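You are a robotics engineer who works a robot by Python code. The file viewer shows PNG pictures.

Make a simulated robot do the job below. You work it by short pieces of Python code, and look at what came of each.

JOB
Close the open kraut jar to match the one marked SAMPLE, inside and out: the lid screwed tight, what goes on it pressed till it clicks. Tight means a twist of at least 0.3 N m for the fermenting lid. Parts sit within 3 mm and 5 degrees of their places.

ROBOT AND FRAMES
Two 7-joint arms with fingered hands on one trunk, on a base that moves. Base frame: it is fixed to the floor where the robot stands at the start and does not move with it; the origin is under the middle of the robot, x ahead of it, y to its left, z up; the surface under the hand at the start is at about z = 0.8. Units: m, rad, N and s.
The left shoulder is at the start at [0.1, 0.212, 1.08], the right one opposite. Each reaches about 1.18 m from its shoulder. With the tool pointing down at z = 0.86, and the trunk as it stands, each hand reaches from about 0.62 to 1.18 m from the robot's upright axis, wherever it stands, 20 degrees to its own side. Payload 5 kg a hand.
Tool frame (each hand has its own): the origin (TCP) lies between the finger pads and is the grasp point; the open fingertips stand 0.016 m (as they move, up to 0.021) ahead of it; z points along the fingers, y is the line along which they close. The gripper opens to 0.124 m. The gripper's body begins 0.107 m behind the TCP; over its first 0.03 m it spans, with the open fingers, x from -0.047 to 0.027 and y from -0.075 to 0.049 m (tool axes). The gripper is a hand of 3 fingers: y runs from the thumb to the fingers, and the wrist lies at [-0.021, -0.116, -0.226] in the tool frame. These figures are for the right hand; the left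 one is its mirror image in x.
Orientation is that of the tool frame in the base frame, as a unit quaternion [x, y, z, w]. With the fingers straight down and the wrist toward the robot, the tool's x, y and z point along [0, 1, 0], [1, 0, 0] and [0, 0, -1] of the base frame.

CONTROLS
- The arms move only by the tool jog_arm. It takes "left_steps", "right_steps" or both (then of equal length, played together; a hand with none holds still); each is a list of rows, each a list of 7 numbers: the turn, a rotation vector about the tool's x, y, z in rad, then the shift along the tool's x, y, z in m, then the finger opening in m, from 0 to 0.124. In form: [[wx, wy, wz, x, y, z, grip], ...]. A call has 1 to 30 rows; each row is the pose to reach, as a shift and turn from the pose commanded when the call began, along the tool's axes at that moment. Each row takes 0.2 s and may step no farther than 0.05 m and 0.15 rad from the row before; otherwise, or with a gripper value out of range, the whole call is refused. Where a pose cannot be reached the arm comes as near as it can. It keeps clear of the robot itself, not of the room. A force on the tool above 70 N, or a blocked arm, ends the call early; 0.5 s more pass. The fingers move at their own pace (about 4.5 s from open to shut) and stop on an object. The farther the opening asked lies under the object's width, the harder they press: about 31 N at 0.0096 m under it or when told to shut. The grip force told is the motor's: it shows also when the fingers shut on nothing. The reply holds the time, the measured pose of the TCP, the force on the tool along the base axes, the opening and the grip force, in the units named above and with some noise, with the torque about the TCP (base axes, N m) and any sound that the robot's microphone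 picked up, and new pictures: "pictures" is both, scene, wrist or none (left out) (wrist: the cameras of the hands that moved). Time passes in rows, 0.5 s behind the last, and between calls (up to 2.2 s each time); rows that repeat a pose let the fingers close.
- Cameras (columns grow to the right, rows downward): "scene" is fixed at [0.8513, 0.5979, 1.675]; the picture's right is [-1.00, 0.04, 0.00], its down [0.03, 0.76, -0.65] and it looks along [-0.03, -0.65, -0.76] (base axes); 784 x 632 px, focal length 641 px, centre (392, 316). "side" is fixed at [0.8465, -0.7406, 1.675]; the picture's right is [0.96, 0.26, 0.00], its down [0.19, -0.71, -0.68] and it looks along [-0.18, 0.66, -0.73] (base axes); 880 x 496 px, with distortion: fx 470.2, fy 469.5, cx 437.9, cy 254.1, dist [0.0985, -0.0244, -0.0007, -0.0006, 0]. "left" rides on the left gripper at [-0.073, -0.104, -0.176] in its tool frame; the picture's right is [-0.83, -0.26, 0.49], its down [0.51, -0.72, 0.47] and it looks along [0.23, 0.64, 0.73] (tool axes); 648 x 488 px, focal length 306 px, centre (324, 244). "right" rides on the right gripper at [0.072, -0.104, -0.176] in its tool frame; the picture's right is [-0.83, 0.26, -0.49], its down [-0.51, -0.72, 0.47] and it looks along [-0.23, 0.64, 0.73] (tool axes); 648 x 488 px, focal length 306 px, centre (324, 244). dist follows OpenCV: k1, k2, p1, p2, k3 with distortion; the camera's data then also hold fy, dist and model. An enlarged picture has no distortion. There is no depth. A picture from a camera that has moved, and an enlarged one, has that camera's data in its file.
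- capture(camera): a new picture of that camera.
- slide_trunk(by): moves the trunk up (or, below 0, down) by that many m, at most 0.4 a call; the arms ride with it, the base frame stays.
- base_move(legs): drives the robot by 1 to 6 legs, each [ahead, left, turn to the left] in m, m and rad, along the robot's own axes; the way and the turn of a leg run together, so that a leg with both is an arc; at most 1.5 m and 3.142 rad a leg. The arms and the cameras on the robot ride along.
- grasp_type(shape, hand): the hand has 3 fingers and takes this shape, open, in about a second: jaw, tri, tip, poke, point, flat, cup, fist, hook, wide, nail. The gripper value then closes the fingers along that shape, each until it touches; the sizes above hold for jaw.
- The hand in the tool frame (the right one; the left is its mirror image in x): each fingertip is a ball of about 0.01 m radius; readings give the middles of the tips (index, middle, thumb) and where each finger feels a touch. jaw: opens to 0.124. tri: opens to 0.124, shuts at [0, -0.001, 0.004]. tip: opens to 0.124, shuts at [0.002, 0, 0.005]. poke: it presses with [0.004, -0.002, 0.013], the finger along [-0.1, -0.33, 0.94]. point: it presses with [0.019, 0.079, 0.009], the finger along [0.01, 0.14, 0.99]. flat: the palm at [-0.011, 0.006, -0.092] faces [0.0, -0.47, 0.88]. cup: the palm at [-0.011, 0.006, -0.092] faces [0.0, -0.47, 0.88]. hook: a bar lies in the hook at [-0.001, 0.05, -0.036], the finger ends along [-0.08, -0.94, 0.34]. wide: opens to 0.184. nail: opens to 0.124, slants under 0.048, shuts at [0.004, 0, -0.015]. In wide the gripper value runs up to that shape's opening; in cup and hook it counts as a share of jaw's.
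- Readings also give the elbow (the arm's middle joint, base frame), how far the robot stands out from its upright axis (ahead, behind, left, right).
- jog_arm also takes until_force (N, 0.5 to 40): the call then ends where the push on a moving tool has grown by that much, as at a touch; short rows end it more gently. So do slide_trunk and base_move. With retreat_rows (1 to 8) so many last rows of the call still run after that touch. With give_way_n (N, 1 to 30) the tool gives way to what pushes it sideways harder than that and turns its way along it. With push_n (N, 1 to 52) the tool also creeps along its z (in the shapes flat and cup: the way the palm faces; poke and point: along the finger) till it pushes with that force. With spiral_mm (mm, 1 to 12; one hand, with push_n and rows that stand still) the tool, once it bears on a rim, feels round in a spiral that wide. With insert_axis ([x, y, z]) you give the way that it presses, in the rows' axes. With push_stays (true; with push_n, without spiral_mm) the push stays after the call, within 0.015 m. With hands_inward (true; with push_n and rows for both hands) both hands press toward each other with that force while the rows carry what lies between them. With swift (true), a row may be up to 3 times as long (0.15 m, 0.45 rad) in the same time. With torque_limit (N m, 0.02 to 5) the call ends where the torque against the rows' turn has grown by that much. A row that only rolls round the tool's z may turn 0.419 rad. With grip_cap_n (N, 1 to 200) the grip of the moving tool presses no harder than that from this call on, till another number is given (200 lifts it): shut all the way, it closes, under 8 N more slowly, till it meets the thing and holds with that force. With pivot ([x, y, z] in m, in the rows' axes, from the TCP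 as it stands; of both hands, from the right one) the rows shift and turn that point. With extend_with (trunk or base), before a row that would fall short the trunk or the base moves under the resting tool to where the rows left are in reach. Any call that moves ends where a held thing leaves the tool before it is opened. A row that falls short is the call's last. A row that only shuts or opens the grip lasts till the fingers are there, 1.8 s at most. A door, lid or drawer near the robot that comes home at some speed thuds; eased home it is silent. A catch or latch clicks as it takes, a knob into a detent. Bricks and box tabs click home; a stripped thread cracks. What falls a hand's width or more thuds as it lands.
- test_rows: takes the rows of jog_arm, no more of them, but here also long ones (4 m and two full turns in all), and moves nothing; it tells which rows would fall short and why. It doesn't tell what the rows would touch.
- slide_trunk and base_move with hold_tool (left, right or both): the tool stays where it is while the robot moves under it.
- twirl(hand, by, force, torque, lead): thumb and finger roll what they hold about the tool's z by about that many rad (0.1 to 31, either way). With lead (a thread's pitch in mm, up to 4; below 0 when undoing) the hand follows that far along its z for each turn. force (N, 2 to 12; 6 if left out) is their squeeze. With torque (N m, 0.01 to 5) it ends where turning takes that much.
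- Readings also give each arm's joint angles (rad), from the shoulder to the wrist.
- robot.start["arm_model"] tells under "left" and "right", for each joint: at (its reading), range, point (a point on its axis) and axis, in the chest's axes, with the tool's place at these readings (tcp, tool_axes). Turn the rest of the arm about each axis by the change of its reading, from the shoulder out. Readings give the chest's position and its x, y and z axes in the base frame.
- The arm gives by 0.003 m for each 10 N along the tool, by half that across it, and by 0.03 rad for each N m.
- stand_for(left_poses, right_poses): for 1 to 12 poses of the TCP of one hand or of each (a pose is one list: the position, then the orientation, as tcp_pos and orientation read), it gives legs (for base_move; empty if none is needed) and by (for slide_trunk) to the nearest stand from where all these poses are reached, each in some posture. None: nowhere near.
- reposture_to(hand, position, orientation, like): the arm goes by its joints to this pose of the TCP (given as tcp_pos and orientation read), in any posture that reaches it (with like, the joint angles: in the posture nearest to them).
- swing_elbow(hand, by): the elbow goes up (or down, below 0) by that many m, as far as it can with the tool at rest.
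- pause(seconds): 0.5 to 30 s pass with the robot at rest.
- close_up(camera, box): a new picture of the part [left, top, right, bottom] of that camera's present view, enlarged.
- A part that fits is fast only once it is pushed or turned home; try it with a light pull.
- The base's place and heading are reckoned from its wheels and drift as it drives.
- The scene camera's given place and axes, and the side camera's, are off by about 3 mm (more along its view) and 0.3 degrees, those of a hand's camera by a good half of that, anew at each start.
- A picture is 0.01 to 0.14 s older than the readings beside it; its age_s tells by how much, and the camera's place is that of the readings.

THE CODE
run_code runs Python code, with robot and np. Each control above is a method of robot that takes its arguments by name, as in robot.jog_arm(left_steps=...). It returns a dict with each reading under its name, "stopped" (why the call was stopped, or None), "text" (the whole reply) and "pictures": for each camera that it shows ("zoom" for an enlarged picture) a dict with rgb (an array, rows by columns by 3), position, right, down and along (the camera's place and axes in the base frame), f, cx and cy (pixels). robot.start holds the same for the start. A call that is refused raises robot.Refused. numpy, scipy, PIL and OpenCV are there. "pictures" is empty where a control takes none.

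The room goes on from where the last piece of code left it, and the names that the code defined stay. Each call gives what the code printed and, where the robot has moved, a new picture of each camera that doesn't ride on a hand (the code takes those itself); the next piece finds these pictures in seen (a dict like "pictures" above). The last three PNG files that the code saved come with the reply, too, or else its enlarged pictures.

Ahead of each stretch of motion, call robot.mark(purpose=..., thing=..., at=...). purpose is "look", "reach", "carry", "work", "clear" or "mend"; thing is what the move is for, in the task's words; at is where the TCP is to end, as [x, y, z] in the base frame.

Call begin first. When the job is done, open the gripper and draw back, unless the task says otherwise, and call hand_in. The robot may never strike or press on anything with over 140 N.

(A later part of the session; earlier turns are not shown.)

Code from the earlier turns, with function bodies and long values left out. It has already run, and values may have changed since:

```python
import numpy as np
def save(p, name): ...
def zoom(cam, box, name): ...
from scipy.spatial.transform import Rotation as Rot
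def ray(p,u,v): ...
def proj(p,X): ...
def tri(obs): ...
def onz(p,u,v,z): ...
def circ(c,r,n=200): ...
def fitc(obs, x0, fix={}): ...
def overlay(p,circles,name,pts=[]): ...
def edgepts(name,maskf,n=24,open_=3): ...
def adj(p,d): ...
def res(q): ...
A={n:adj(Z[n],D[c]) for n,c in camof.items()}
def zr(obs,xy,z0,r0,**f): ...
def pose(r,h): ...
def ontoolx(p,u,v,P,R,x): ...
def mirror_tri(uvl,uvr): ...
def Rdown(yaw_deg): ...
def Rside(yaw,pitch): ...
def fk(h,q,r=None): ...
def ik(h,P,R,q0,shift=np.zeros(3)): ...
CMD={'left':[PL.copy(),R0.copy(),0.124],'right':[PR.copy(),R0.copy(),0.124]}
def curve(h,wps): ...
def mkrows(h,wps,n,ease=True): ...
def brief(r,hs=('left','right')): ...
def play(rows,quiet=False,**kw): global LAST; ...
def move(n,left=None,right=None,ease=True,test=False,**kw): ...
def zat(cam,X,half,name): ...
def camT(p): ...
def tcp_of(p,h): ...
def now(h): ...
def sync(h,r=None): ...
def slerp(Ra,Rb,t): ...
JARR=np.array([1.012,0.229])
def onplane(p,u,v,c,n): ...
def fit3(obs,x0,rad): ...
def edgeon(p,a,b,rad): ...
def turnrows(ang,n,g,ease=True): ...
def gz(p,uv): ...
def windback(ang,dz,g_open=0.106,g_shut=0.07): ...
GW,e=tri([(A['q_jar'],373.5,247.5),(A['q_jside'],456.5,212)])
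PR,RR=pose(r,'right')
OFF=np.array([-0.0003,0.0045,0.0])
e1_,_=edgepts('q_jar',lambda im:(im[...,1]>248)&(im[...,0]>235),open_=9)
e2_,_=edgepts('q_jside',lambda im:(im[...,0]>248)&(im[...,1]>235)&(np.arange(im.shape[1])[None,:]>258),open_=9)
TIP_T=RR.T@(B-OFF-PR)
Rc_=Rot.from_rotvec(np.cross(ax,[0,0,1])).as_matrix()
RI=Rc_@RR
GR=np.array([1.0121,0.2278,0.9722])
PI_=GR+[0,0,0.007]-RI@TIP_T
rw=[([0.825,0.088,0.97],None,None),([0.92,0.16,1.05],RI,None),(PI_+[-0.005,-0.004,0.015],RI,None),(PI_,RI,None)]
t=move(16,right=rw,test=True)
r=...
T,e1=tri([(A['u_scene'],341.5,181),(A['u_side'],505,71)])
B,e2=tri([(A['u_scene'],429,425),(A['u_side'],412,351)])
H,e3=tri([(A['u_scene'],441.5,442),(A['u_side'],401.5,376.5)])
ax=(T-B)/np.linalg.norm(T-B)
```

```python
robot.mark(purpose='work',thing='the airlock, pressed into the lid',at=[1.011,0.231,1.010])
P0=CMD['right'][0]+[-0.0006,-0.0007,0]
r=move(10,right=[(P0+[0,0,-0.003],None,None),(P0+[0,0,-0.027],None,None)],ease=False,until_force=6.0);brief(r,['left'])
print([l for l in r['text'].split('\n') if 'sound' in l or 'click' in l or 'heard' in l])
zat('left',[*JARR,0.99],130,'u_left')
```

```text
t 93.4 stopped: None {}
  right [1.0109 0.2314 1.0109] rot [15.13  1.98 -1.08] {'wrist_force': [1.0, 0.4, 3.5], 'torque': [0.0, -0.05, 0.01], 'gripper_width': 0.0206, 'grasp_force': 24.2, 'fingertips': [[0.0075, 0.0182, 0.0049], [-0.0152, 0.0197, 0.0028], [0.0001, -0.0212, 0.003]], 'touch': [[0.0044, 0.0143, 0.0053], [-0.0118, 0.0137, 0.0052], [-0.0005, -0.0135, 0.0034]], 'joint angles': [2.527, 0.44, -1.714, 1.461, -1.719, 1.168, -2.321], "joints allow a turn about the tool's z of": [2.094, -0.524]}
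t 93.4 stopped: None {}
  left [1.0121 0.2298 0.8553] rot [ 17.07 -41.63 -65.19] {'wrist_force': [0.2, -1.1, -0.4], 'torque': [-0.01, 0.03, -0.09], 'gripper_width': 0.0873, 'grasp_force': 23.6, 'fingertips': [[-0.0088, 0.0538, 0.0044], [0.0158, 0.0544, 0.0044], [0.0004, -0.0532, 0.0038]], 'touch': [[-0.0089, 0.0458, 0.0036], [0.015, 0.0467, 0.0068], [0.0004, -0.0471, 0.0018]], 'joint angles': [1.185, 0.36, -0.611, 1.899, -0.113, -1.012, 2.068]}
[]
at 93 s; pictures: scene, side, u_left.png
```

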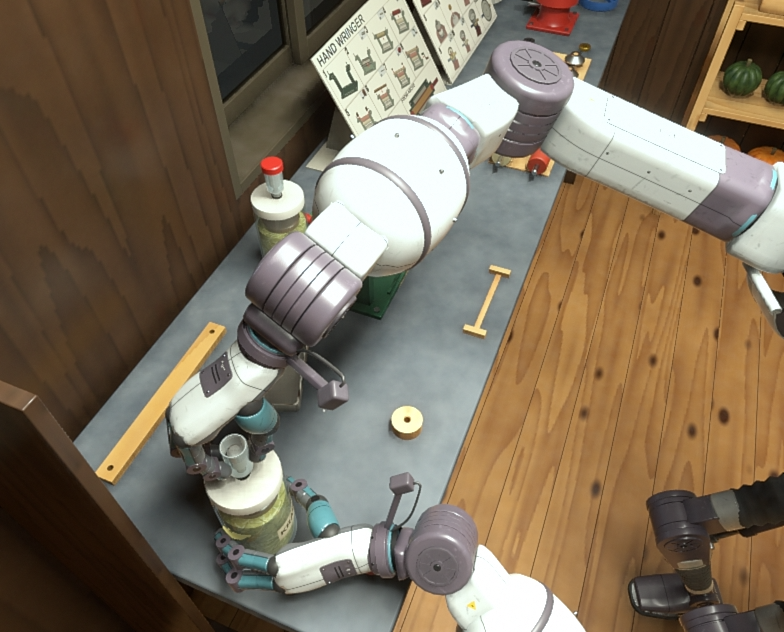

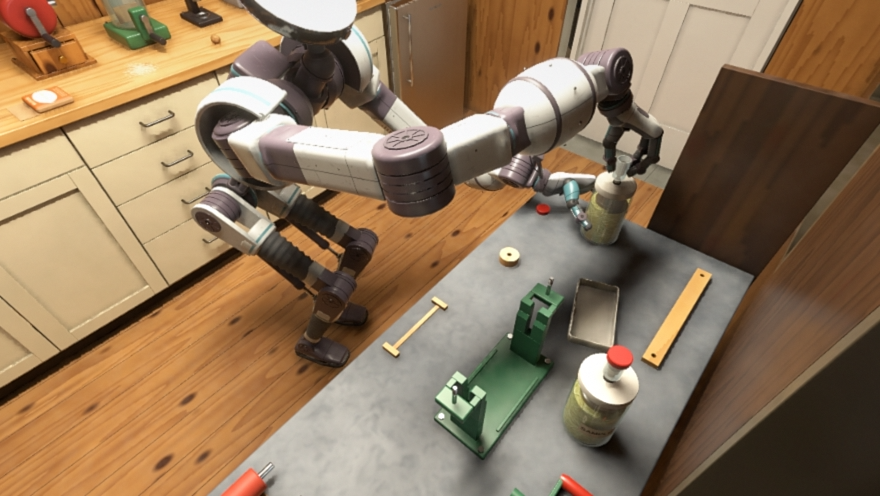

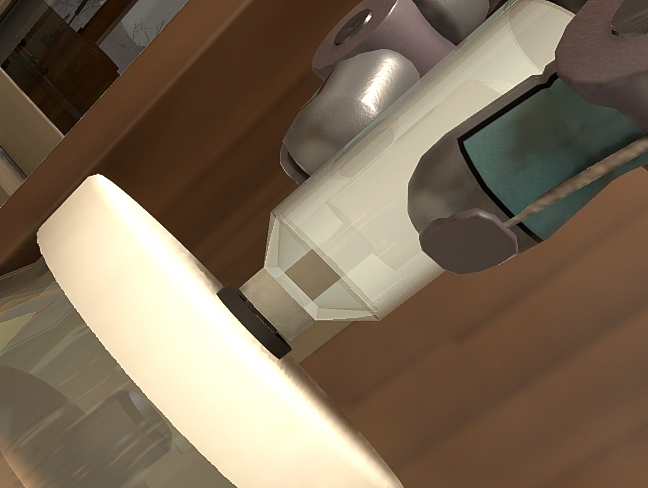

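```python
print('body',gz(A['u_left'],(324,265)),'grommet',gz(A['u_left'],(261,316)))
def sounds(r): print('SOUND:',[l for l in r['text'].split('\n') if any(w in l.lower() for w in('sound','click','heard','thud','crack','snap'))])
r=play({'right':[[0,0,0,0,0,0,0.005]]*6},push_n=16);sounds(r);brief(r,['left'])
zat('left',[*JARR,0.99],130,'u2_left')
```

```text
body [1.0114 0.2259 0.9874] grommet [1.0114 0.2261 0.9727]
t 94.7 stopped: None {'heard': 'snap'}
  right [1.0108 0.2314 1.0098] rot [15.22  1.84 -0.9 ] {'wrist_force': [1.6, 0.6, 17.3], 'mean force': [2.08, 1.51, 12.11], 'torque': [-0.02, -0.02, 0.04], 'gripper_width': 0.0205, 'grasp_force': 23.7, 'fingertips': [[0.0075, 0.0182, 0.0049], [-0.0152, 0.0197, 0.0028], [-0.0002, -0.0204, 0.0032]], 'touch': [[0.0039, 0.0139, 0.0053], [-0.0119, 0.0143, 0.0046], [-0.001, -0.0128, 0.0033]], 'joint angles': [2.524, 0.442, -1.714, 1.464, -1.728, 1.162, -2.316], "joints allow a turn about the tool's z of": [2.094, -0.524]}
SOUND: ['heard: snap']
t 94.7 stopped: None {'heard': 'snap'}
  left [1.0118 0.2299 0.8554] rot [ 17.06 -41.76 -65.3 ] {'wrist_force': [1.3, -0.8, -0.3], 'mean force': [1.01, -1.2, -0.03], 'torque': [-0.04, 0.05, 0.01], 'gripper_width': 0.0873, 'grasp_force': 23.7, 'fingertips': [[-0.0088, 0.0538, 0.0044], [0.0158, 0.0544, 0.0044], [0.0004, -0.0532, 0.0038]], 'touch': [[-0.0083, 0.0454, 0.0039], [0.0149, 0.0467, 0.006], [0.0003, -0.0462, 0.002]], 'joint angles': [1.185, 0.358, -0.611, 1.899, -0.115, -1.012, 2.068]}
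at 95 s; pictures: scene, side, u2_left.png
```

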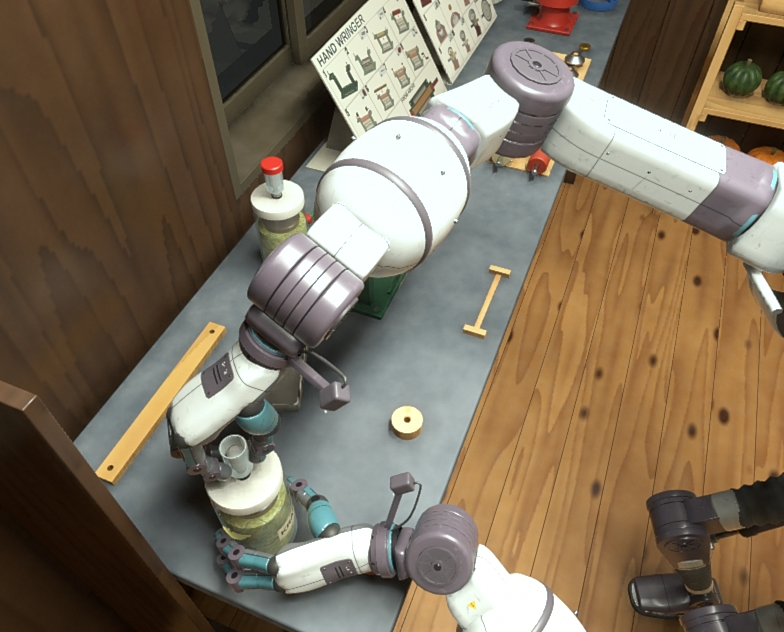

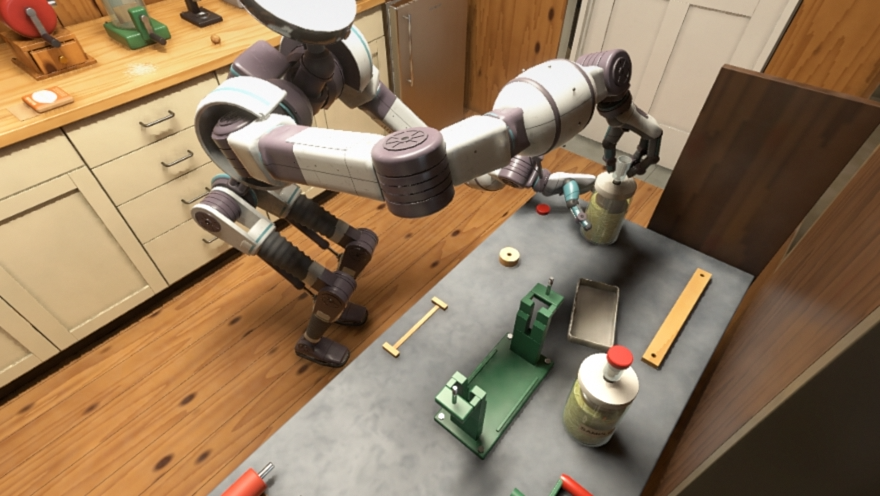

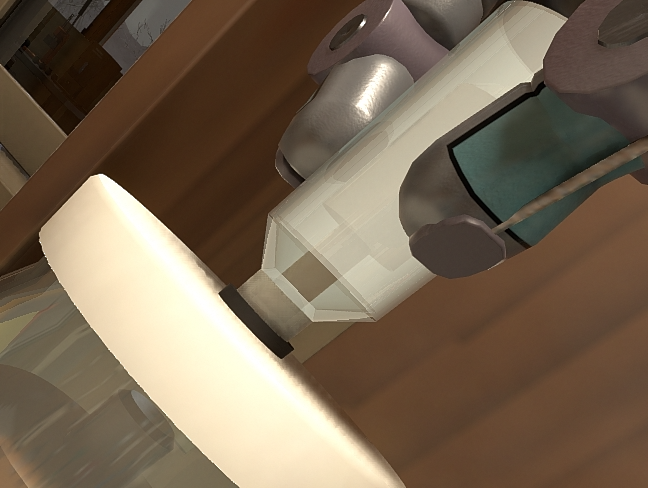

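```python
r=robot.pause(seconds=0.5);LAST=r;brief(r,['right'])
fz=r.get('right_mean force',r['right_wrist_force'])[2]
up=(fz+3.5)*0.0003+0.0003;print('up',up)
r=play({'right':[[0,0,0,0,0,-up*k/3,0.005] for k in(1,2,3,3,3)]});sounds(r)
zat('left',[*JARR,0.99],130,'u2_left')
```

```text
t 95.2 stopped: None {}
  right [1.0108 0.2313 1.0098] rot [15.22  1.84 -0.9 ] {'wrist_force': [1.5, 1.4, 16.8], 'mean force': [1.8, 1.42, 16.42], 'torque': [0.01, 0.0, 0.02], 'gripper_width': 0.0205, 'grasp_force': 24.5, 'fingertips': [[0.0075, 0.0182, 0.0049], [-0.0152, 0.0197, 0.0028], [-0.0002, -0.0204, 0.0032]], 'touch': [[0.0038, 0.0141, 0.0056], [-0.0119, 0.0144, 0.0052], [-0.001, -0.0126, 0.0025]], 'joint angles': [2.524, 0.442, -1.714, 1.464, -1.728, 1.162, -2.316]}
up 0.006276
t 96.3 stopped: None {}
  right [1.011  0.231  1.0103] rot [15.22  1.89 -1.15] {'wrist_force': [0.1, 0.4, 6.7], 'mean force': [0.96, 0.49, 6.34], 'torque': [-0.03, -0.03, 0.0], 'gripper_width': 0.0207, 'grasp_force': 24.2, 'fingertips': [[0.0087, 0.0197, 0.0051], [-0.0156, 0.0207, 0.0035], [-0.0002, -0.0204, 0.0032]], 'touch': [[0.0058, 0.0134, 0.005], [-0.0118, 0.0124, 0.0051], [-0.0012, -0.0134, 0.0027]], 'joint angles': [2.525, 0.44, -1.712, 1.461, -1.724, 1.168, -2.32], "joints allow a turn about the tool's z of": [2.094, -0.524]}
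SOUND: []
at 96 s; pictures: scene, side, u2_left.png
```

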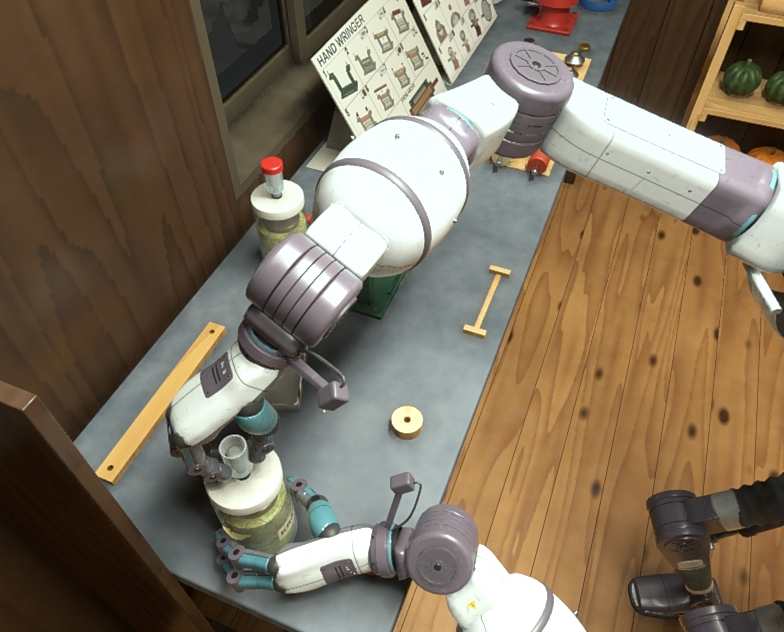

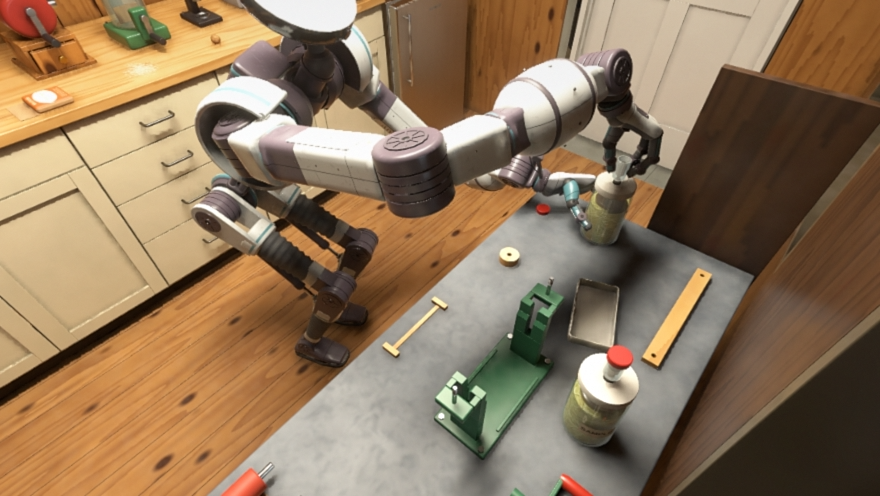

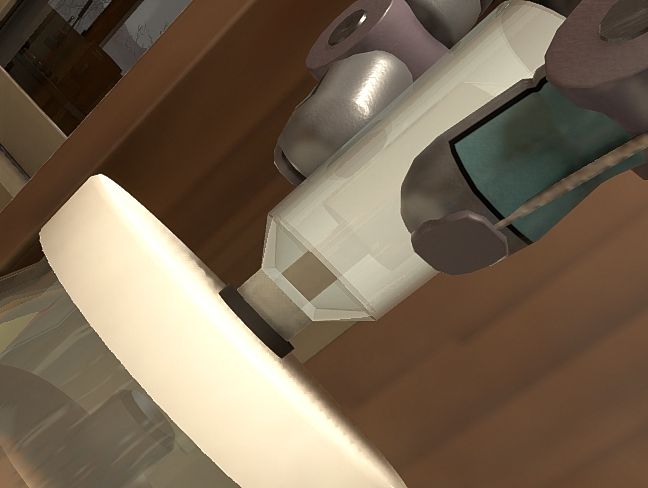

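```python
r=play({'right':[[0,0,0,0,0,-0.0058*k/3,0.005] for k in(1,2,3,3)]});sounds(r)
zat('left',[*JARR,0.99],130,'u2_left')
```

```text
t 97.3 stopped: None {}
  right [1.0116 0.2304 1.0111] rot [15.23  2.12 -1.27] {'wrist_force': [1.1, 1.4, -2.7], 'torque': [0.01, -0.02, -0.01], 'gripper_width': 0.0201, 'grasp_force': 23.7, 'fingertips': [[0.0106, 0.0194, 0.0045], [-0.0156, 0.0207, 0.0035], [0.0003, -0.0217, 0.003]], 'touch': [[0.0052, 0.0148, 0.0055], [-0.012, 0.0128, 0.0047], [-0.0001, -0.0128, 0.0024]], 'joint angles': [2.525, 0.44, -1.71, 1.459, -1.719, 1.171, -2.323], "joints allow a turn about the tool's z of": [2.094, -0.524]}
SOUND: []
at 97 s; pictures: scene, side, u2_left.png
```

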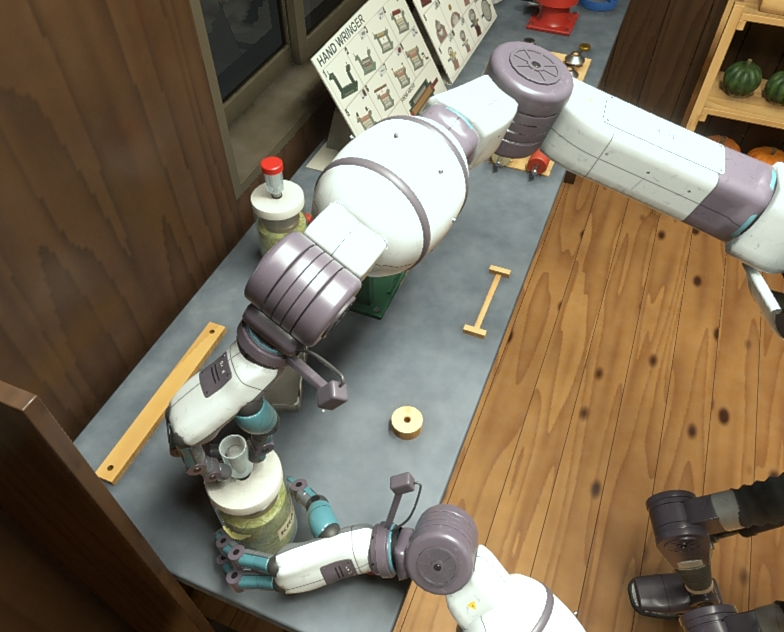

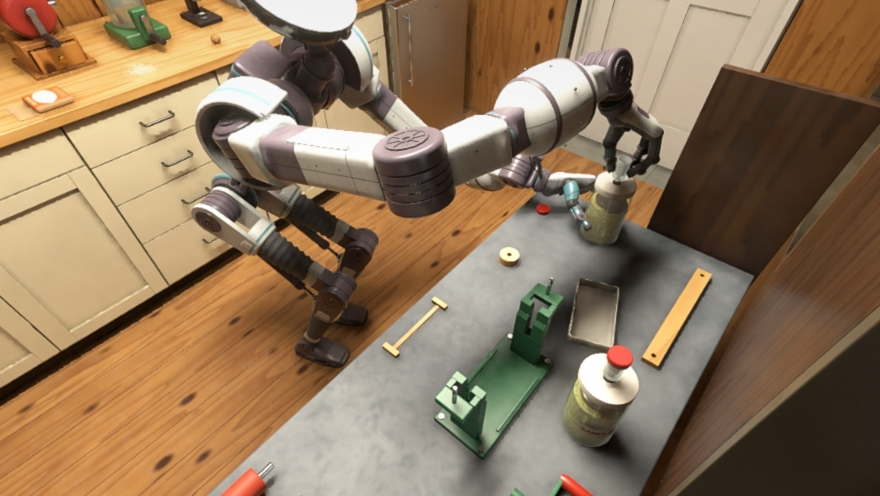

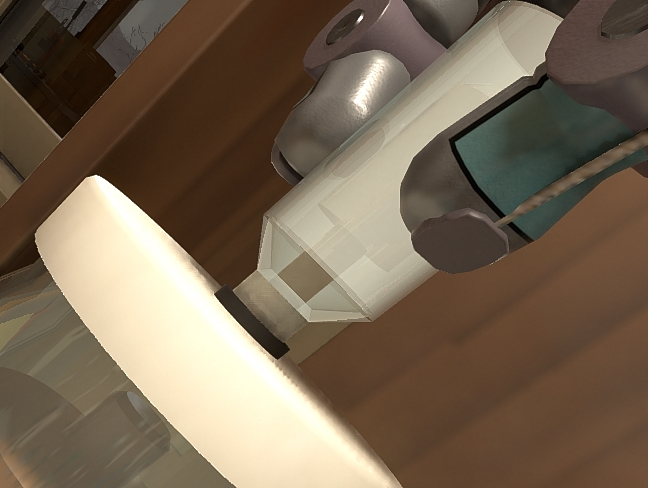

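```python
sync('left');sync('right')
CAPR=np.array([0.8607,0.2782]);RCp=Rot.from_euler('y',-1.5,degrees=True).as_matrix()@Rdown(-3)
PC=np.r_[(np.r_[CAPR,0]-RCp@np.array([0.003,0.0005,0.004]))[:2],0.845]
CMD['left'][2]=0.12;CMD['right'][2]=0.05
Pl=CMD['left'][0];Pr=CMD['right'][0];Rl=CMD['left'][1]
lw=[(Pl-Rl[:,2]*0.06,None,0.12),([0.915,0.305,0.905],slerp(Rl,RCp,0.45),0.08),([0.868,0.279,0.885],slerp(Rl,RCp,0.93),0.056),(PC,RCp,0.054)]
rw=[(Pr+[0,0,0.055],None,0.05),([0.92,0.08,1.115],Rdown(20),0.07),([0.80,-0.10,1.13],Rdown(22),0.10)]
rl=np.r_[[[0,0,0,0,0,0,0.12]],mkrows('left',lw,24)];rr=np.r_[[[0,0,0,0,0,0,0.05]],mkrows('right',rw,16)];rr=np.r_[rr,np.tile(rr[-1],(len(rl)-len(rr),1))]
for v in(rl,rr):
    d=np.diff(v,axis=0);print(np.linalg.norm(d[:,:3],axis=1).max(),np.linalg.norm(d[:,3:6],axis=1).max())
t=robot.test_rows(left_steps=rl.tolist(),right_steps=rr.tolist());print(t['text'])
q=np.array(LAST['left_joint angles'])
for row in rl[::2]:
    P=Pl+Rl@row[3:6];R=Rl@Rot.from_rotvec(row[:3]).as_matrix();g=row[6]/2+0.01
    tips=np.array([[0.016,g,0.005],[-0.009,g,0.005],[0,-g,0.003],[0.012,g*0.5+0.042,-0.045],[0,-g*0.5-0.03,-0.06]])@R.T+P
    q,e=ik('left',P,R,q);J=fk('left',q)[2]
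    print(P.round(3),'jar clear',((np.linalg.norm(tips[:,:2]-JARR,axis=1)-0.048).min()-0.01).round(3),'low',tips[:,2].min().round(3),J[3].round(2),J[5].round(2),q[5].round(2),round(e,3))
print(ik('left',np.r_[JARR,1.07],RCp,q))
```

```text
0.13530773980824243 0.015211188512499292
0.027894166146672075 0.050715155786033785
every row is in reach
left fingertips at the last pose, as now bent (base frame): [[0.913, 0.263, 0.842], [0.915, 0.289, 0.842], [0.807, 0.278, 0.84]]
right fingertips at the last pose, as now bent (base frame): [[0.812, -0.083, 1.125], [0.823, -0.107, 1.126], [0.779, -0.107, 1.127]]
[1.012 0.23  0.855] jar clear 0.011 low 0.839 [0.48 0.58 0.71] [0.77 0.31 0.91] -1.01 0.0
[1.001 0.242 0.86 ] jar clear 0.012 low 0.844 [0.48 0.59 0.71] [0.76 0.32 0.91] -1.03 0.0
[0.982 0.261 0.869] jar clear 0.022 low 0.853 [0.46 0.61 0.71] [0.74 0.34 0.92] -1.05 0.0
[0.964 0.277 0.879] jar clear 0.033 low 0.862 [0.45 0.63 0.71] [0.73 0.35 0.93] -1.08 0.0
[0.947 0.29  0.89 ] jar clear 0.039 low 0.877 [0.46 0.66 0.74] [0.72 0.37 0.96] -1.14 0.0
[0.931 0.3   0.9  ] jar clear 0.04 low 0.891 [0.48 0.7  0.79] [0.72 0.39 1.  ] -1.23 0.0
[0.916 0.305 0.905] jar clear 0.041 low 0.895 [0.51 0.72 0.83] [0.72 0.4  1.04] -1.33 0.0
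[0.9   0.301 0.903] jar clear 0.041 low 0.894 [0.53 0.72 0.86] [0.73 0.38 1.07] -1.44 0.0
[0.886 0.291 0.899] jar clear 0.044 low 0.891 [0.55 0.71 0.88] [0.73 0.36 1.09] -1.55 0.0
[0.874 0.283 0.891] jar clear 0.05 low 0.885 [0.57 0.69 0.9 ] [0.74 0.33 1.1 ] -1.64 0.0
[0.867 0.278 0.882] jar clear 0.05 low 0.877 [0.58 0.68 0.91] [0.74 0.32 1.1 ] -1.69 0.0
[0.862 0.276 0.86 ] jar clear 0.049 low 0.855 [0.58 0.68 0.9 ] [0.74 0.31 1.08] -1.69 0.0
[0.86  0.275 0.845] jar clear 0.049 low 0.841 [0.58 0.68 0.9 ] [0.74 0.3  1.07] -1.68 0.0
(array([ 2.08761908,  0.34142461, -0.91466711,  1.49315361,  0.81903878,
       -1.73699982,  0.78219285]), np.float64(5.664054642651296e-05))
at 97 s; pictures: scene, side
```

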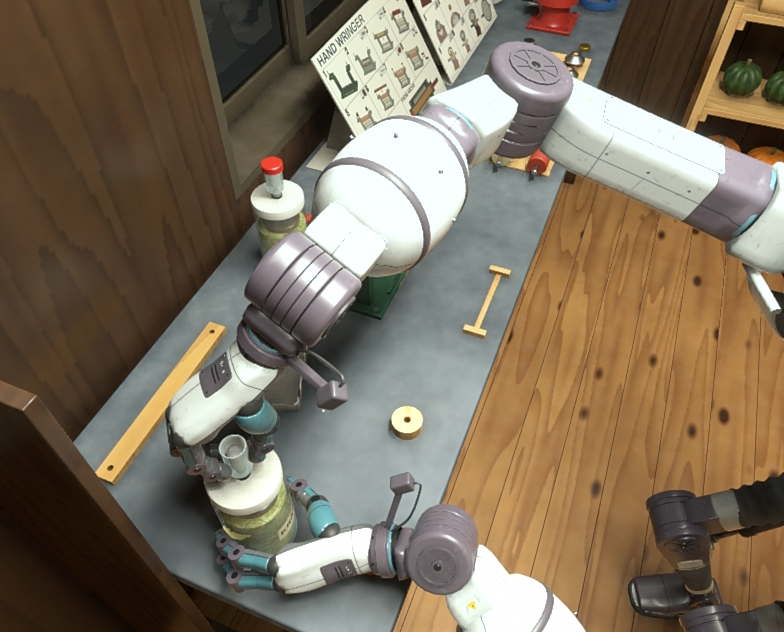

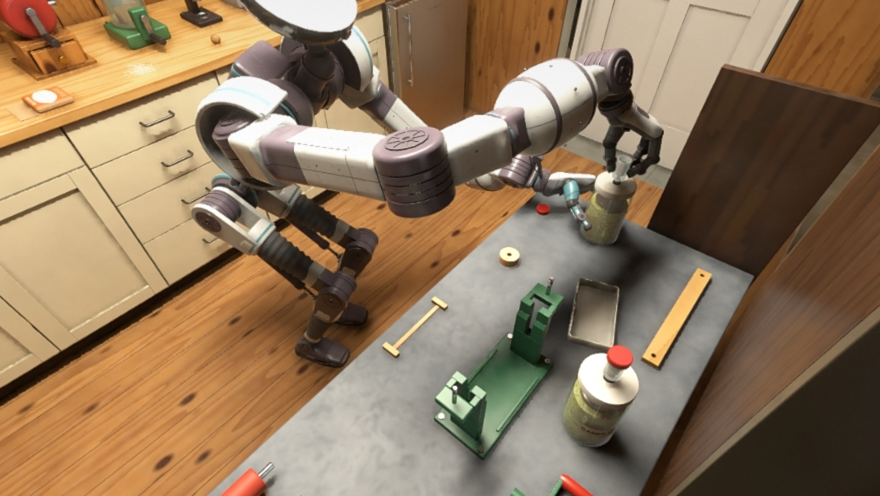

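```python
rw=[(Pr+[0,0,0.06],None,0.05),([0.92,0.08,1.115],Rdown(20),0.07),([0.80,-0.10,1.13],Rdown(22),0.10)]
rr=np.r_[[[0,0,0,0,0,0,0.05]],mkrows('right',rw,20)];rr=np.r_[rr,np.tile(rr[-1],(len(rl)-len(rr),1))]
robot.mark(purpose='reach',thing="the airlock's red cap (left hand), as the right hand leaves the airlock",at=[float(PC[0]),float(PC[1]),0.816])
r=play({'left':rl,'right':rr});sounds(r)
zat('left',[*CAPR,0.812],90,'v_left');zat('side',[.8608,.2837,.83],45,'v_side');zat('scene',[1.0114,.2328,0.99],75,'v_scene')
```

```text
t 104.0 stopped: None {}
  left [0.8616 0.2753 0.8449] rot [-2.68 -1.37 -0.44] {'wrist_force': [0.4, -0.6, 0.5], 'torque': [-0.01, -0.02, 0.02], 'gripper_width': 0.0543, 'grasp_force': 0.1, 'fingertips': [[-0.0082, 0.0365, 0.0046], [0.0147, 0.0368, 0.0057], [0.0002, -0.0388, 0.0042]], 'joint angles': [1.702, 0.632, -1.0, 2.063, 0.689, -1.672, 1.054], "joints allow a turn about the tool's z of": [4.014, -1.745]}
  right [ 0.7985 -0.0999  1.1312] rot [21.51  0.12  0.22] {'wrist_force': [-0.6, 0.2, -0.5], 'torque': [-0.01, 0.02, 0.03], 'gripper_width': 0.099, 'grasp_force': 0.0, 'fingertips': [[0.0086, 0.0584, 0.0055], [-0.0164, 0.0592, 0.0048], [0.0002, -0.0609, 0.0028]], 'joint angles': [2.599, 1.211, -1.417, 1.951, -1.491, 1.401, -2.726], "joints allow a turn about the tool's z of": [1.571, -0.175]}
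SOUND: []
at 104 s; pictures: scene, side, v_left.png, v_side.png, v_scene.png
```

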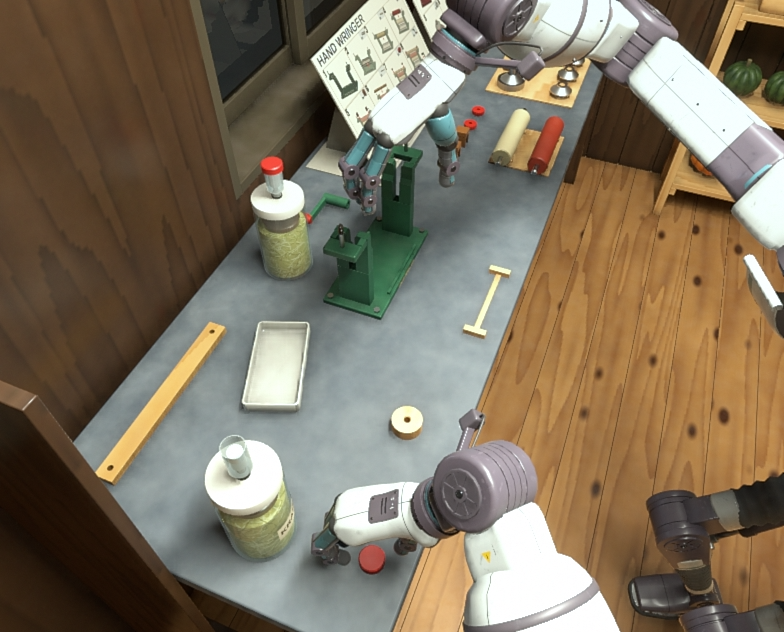

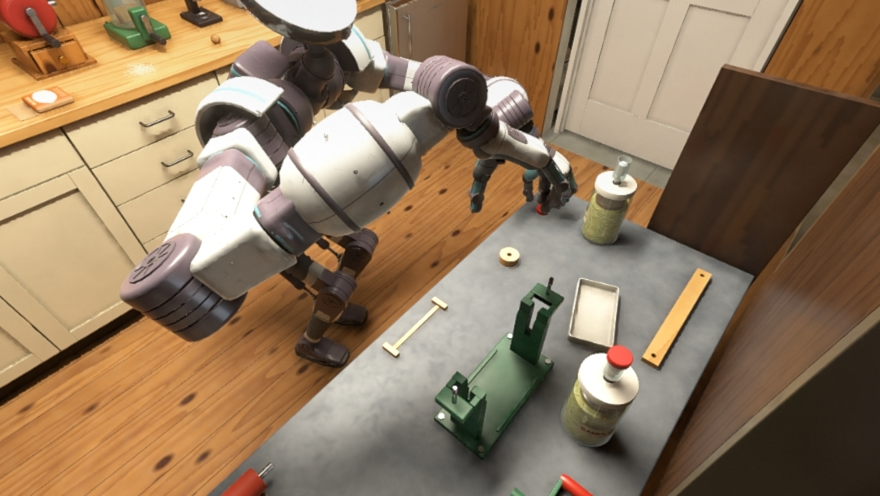

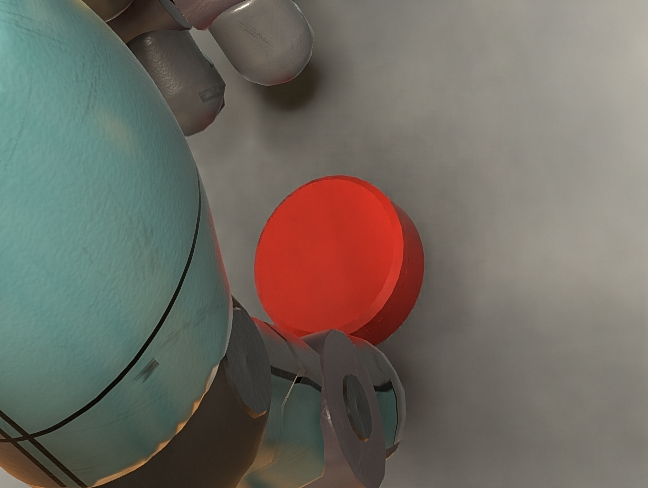

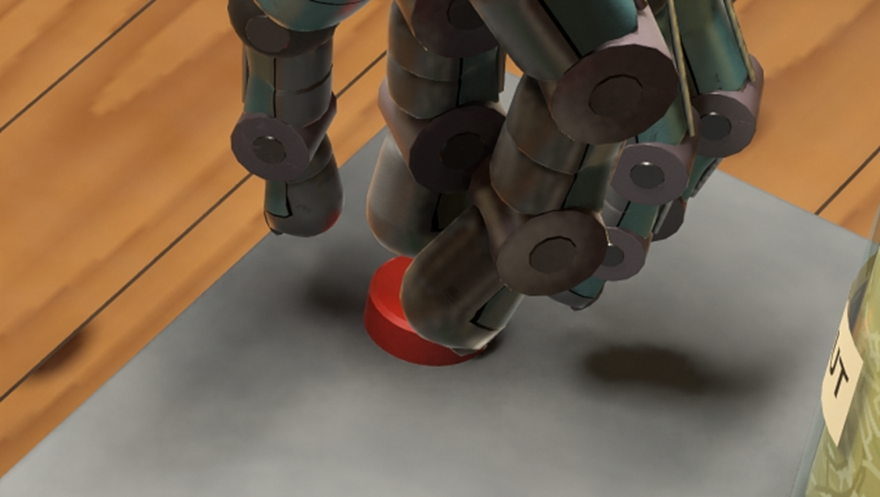

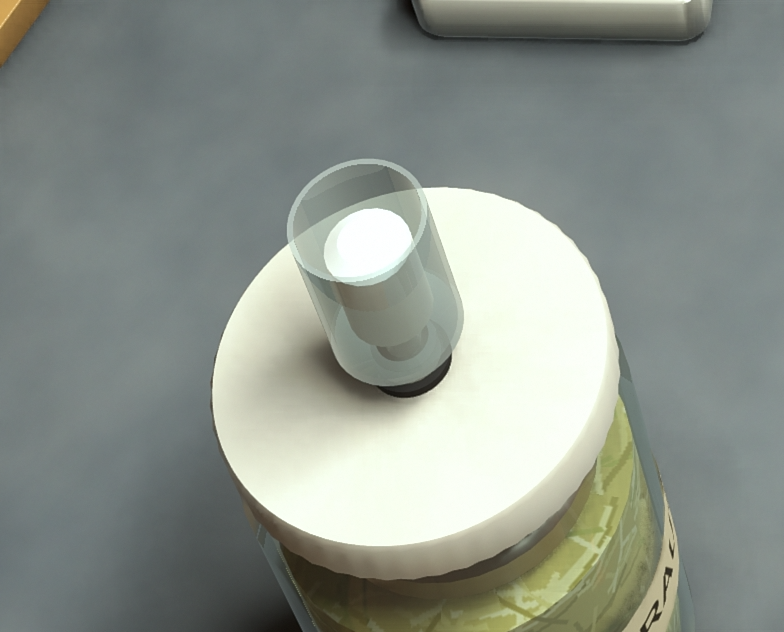

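```python
print('cap',fitc([(A['v_left'],[(254,268),(340,176),(403,245),(375,315),(275,322),(285,202),(385,195)])],[.861,.278,.812,.018],{3:.018}),fitc([(A['v_left'],[(254,268),(340,176),(403,245),(375,315),(275,322),(285,202),(385,195)])],[.861,.278,.812,.018],{2:.8115}))
print(now('left')[0],CMD['left'][0])
zat('side',[1.0114,.2328,1.02],40,'v_side');zat('right',[*JARR,1.02],60,'v_right');zat('scene',[1.0114,.2328,1.03],45,'v_scene')
```

```text
cap (array([0.8601, 0.2798, 0.808 , 0.018 ]), 0.21) (array([0.8583, 0.2786, 0.8115, 0.0177]), 0.21)
[0.85843587 0.27538335 0.84354358] [0.85993919 0.27523028 0.845     ]
at 104 s; pictures: v_side.png, v_right.png, v_scene.png
```

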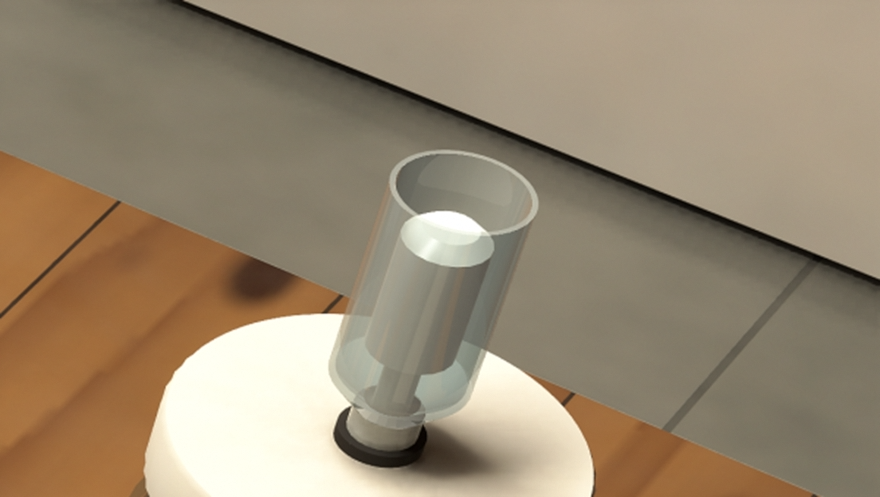

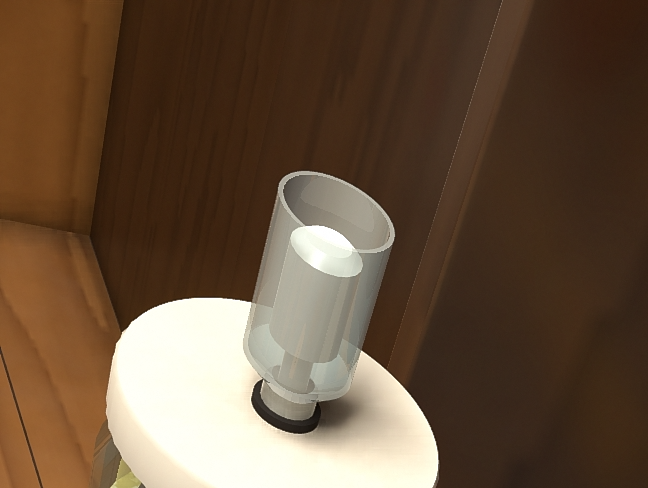

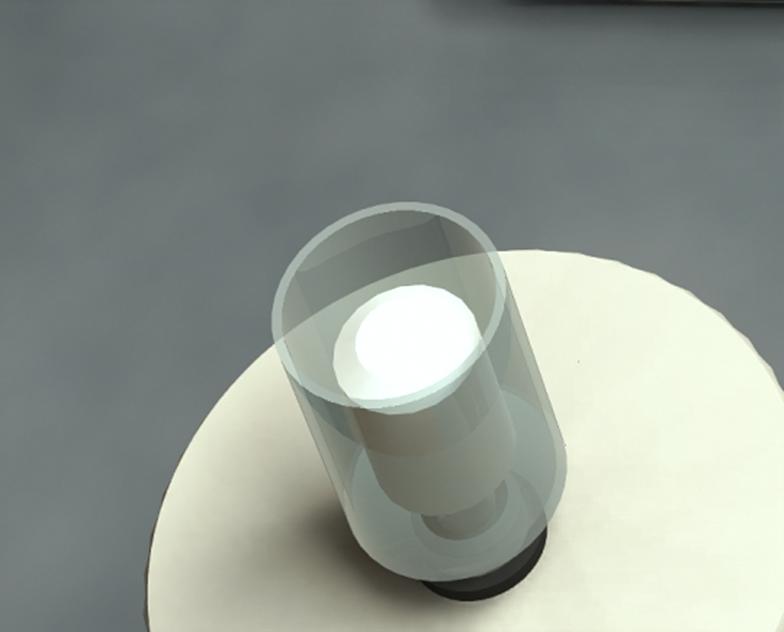

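```python
AT,e=tri([(A['v_scene'],389,305),(A['v_side'],464,192.5)]);print('airlock top',AT,e)
P0=CMD['left'][0]
r=move(8,left=[([P0[0],P0[1],0.8135],None,0.046)],ease=False,until_force=2.0)
r=play({'left':[[0,0,0,0,0,0,0.01]]*3},grip_cap_n=12,push_n=1.5);sounds(r)
zat('left',[*CAPR,0.812],90,'v_left');zat('scene',[.8608,.2837,.82],50,'v2_scene')
```

```text
airlock top [1.0115 0.2333 1.0338] [0.0005, 0.0005]
t 106.3 stopped: stopped in row 8 (left hand): the force on the tool changed by as much as was asked; the commanded pose now lies on the row's line, as far along as the tool got {}
  left [0.8595 0.2752 0.8166] rot [-2.84 -1.45 -0.36] {'wrist_force': [1.2, -0.5, 0.6], 'torque': [0.0, 0.03, -0.01], 'gripper_width': 0.0461, 'grasp_force': 0.0, 'fingertips': [[-0.0069, 0.0328, 0.0048], [0.0148, 0.0336, 0.006], [0.0002, -0.0336, 0.0038]], 'touch': [None, None, [-0.0058, -0.038, 0.0167]], 'joint angles': [1.662, 0.635, -1.014, 2.061, 0.653, -1.641, 1.058], "joints allow a turn about the tool's z of": [4.014, -1.745]}
t 107.7 stopped: None {}
  left [0.8596 0.2752 0.8167] rot [-2.76 -1.53 -0.44] {'wrist_force': [0.0, 0.2, 2.0], 'mean force': [-0.38, -0.1, 1.0], 'torque': [0.0, 0.01, -0.03], 'gripper_width': 0.0286, 'grasp_force': 8.3, 'fingertips': [[-0.0092, 0.0215, 0.0044], [0.0159, 0.0245, 0.0054], [-0.001, -0.0243, 0.003]], 'touch': [[-0.0043, 0.017, 0.007], [0.0117, 0.0182, 0.0074], [0.0002, -0.0161, 0.0062]], 'joint angles': [1.662, 0.637, -1.014, 2.061, 0.649, -1.641, 1.058], "joints allow a turn about the tool's z of": [4.014, -1.745]}
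SOUND: []
at 108 s; pictures: scene, side, v_left.png, v2_scene.png
```

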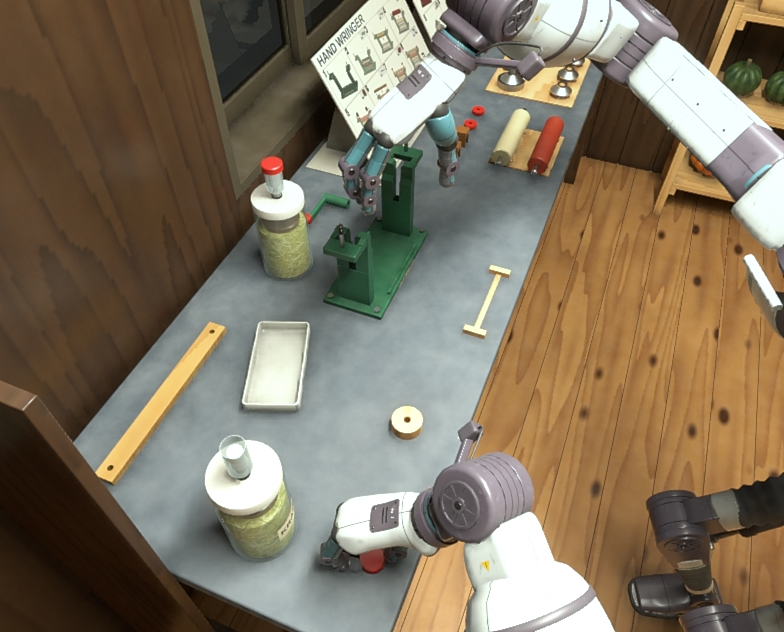

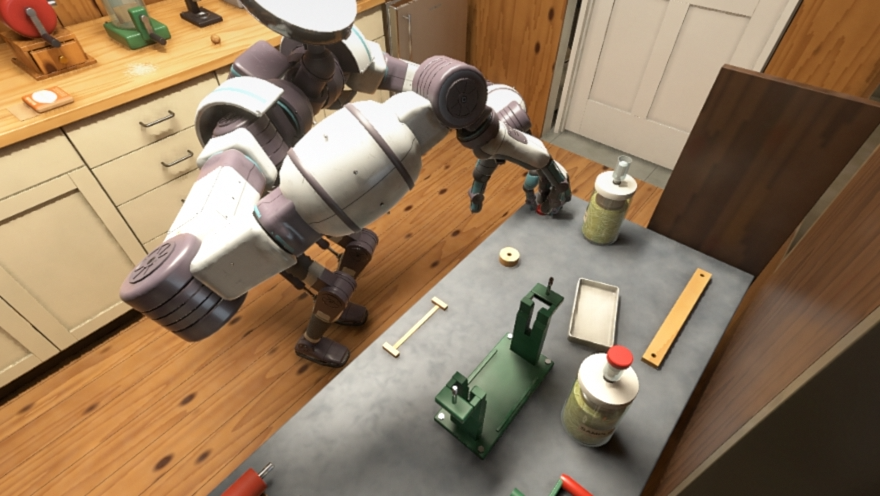

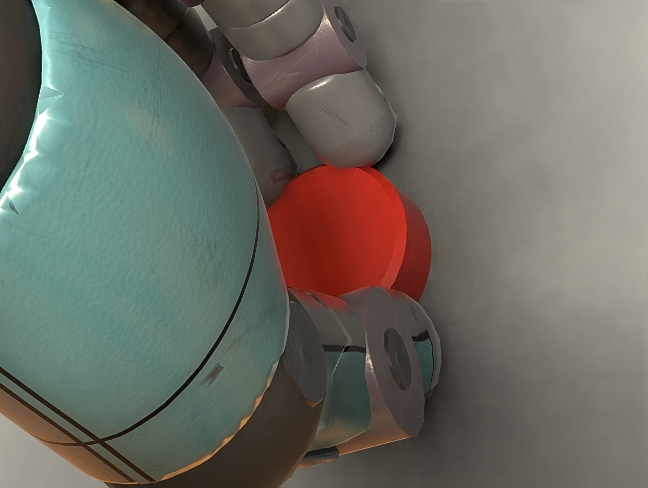

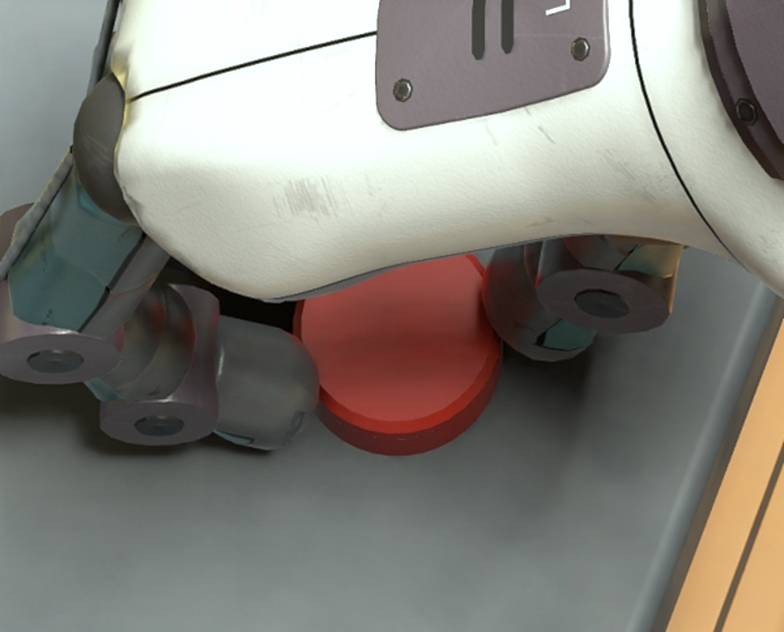

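```python
GC=r;PLg,RLg=pose(r,'left')
robot.mark(purpose='carry',thing="the airlock's red cap, onto the airlock",at=[1.012,0.225,1.042])
r=move(6,left=[(CMD['left'][0]+[0,0,0.035],None,None)]);sounds(r)
zat('left',CMD['left'][0]+[0,0.003,-0.005],90,'v2_left');zat('scene',[.8608,.2837,.85],50,'v2_scene');zat('right',CMD['left'][0],50,'v2_right')
```

```text
t 109.0 stopped: stopped in row 5 (left hand): the held thing left the tool; the commanded pose is now the measured one {}
  left [0.8611 0.2731 0.8469] rot [-2.84 -1.37 -0.44] {'wrist_force': [-0.1, 0.1, 0.1], 'torque': [0.01, -0.02, 0.02], 'gripper_width': 0.0199, 'grasp_force': 0.1, 'fingertips': [[-0.01, 0.0191, 0.0042], [0.016, 0.0183, 0.0044], [0.0006, -0.0189, 0.0031]], 'joint angles': [1.695, 0.623, -0.988, 2.065, 0.686, -1.682, 1.049], "joints allow a turn about the tool's z of": [4.014, -1.745]}
SOUND: []
at 109 s; pictures: scene, side, v2_left.png, v2_scene.png, v2_right.png
```

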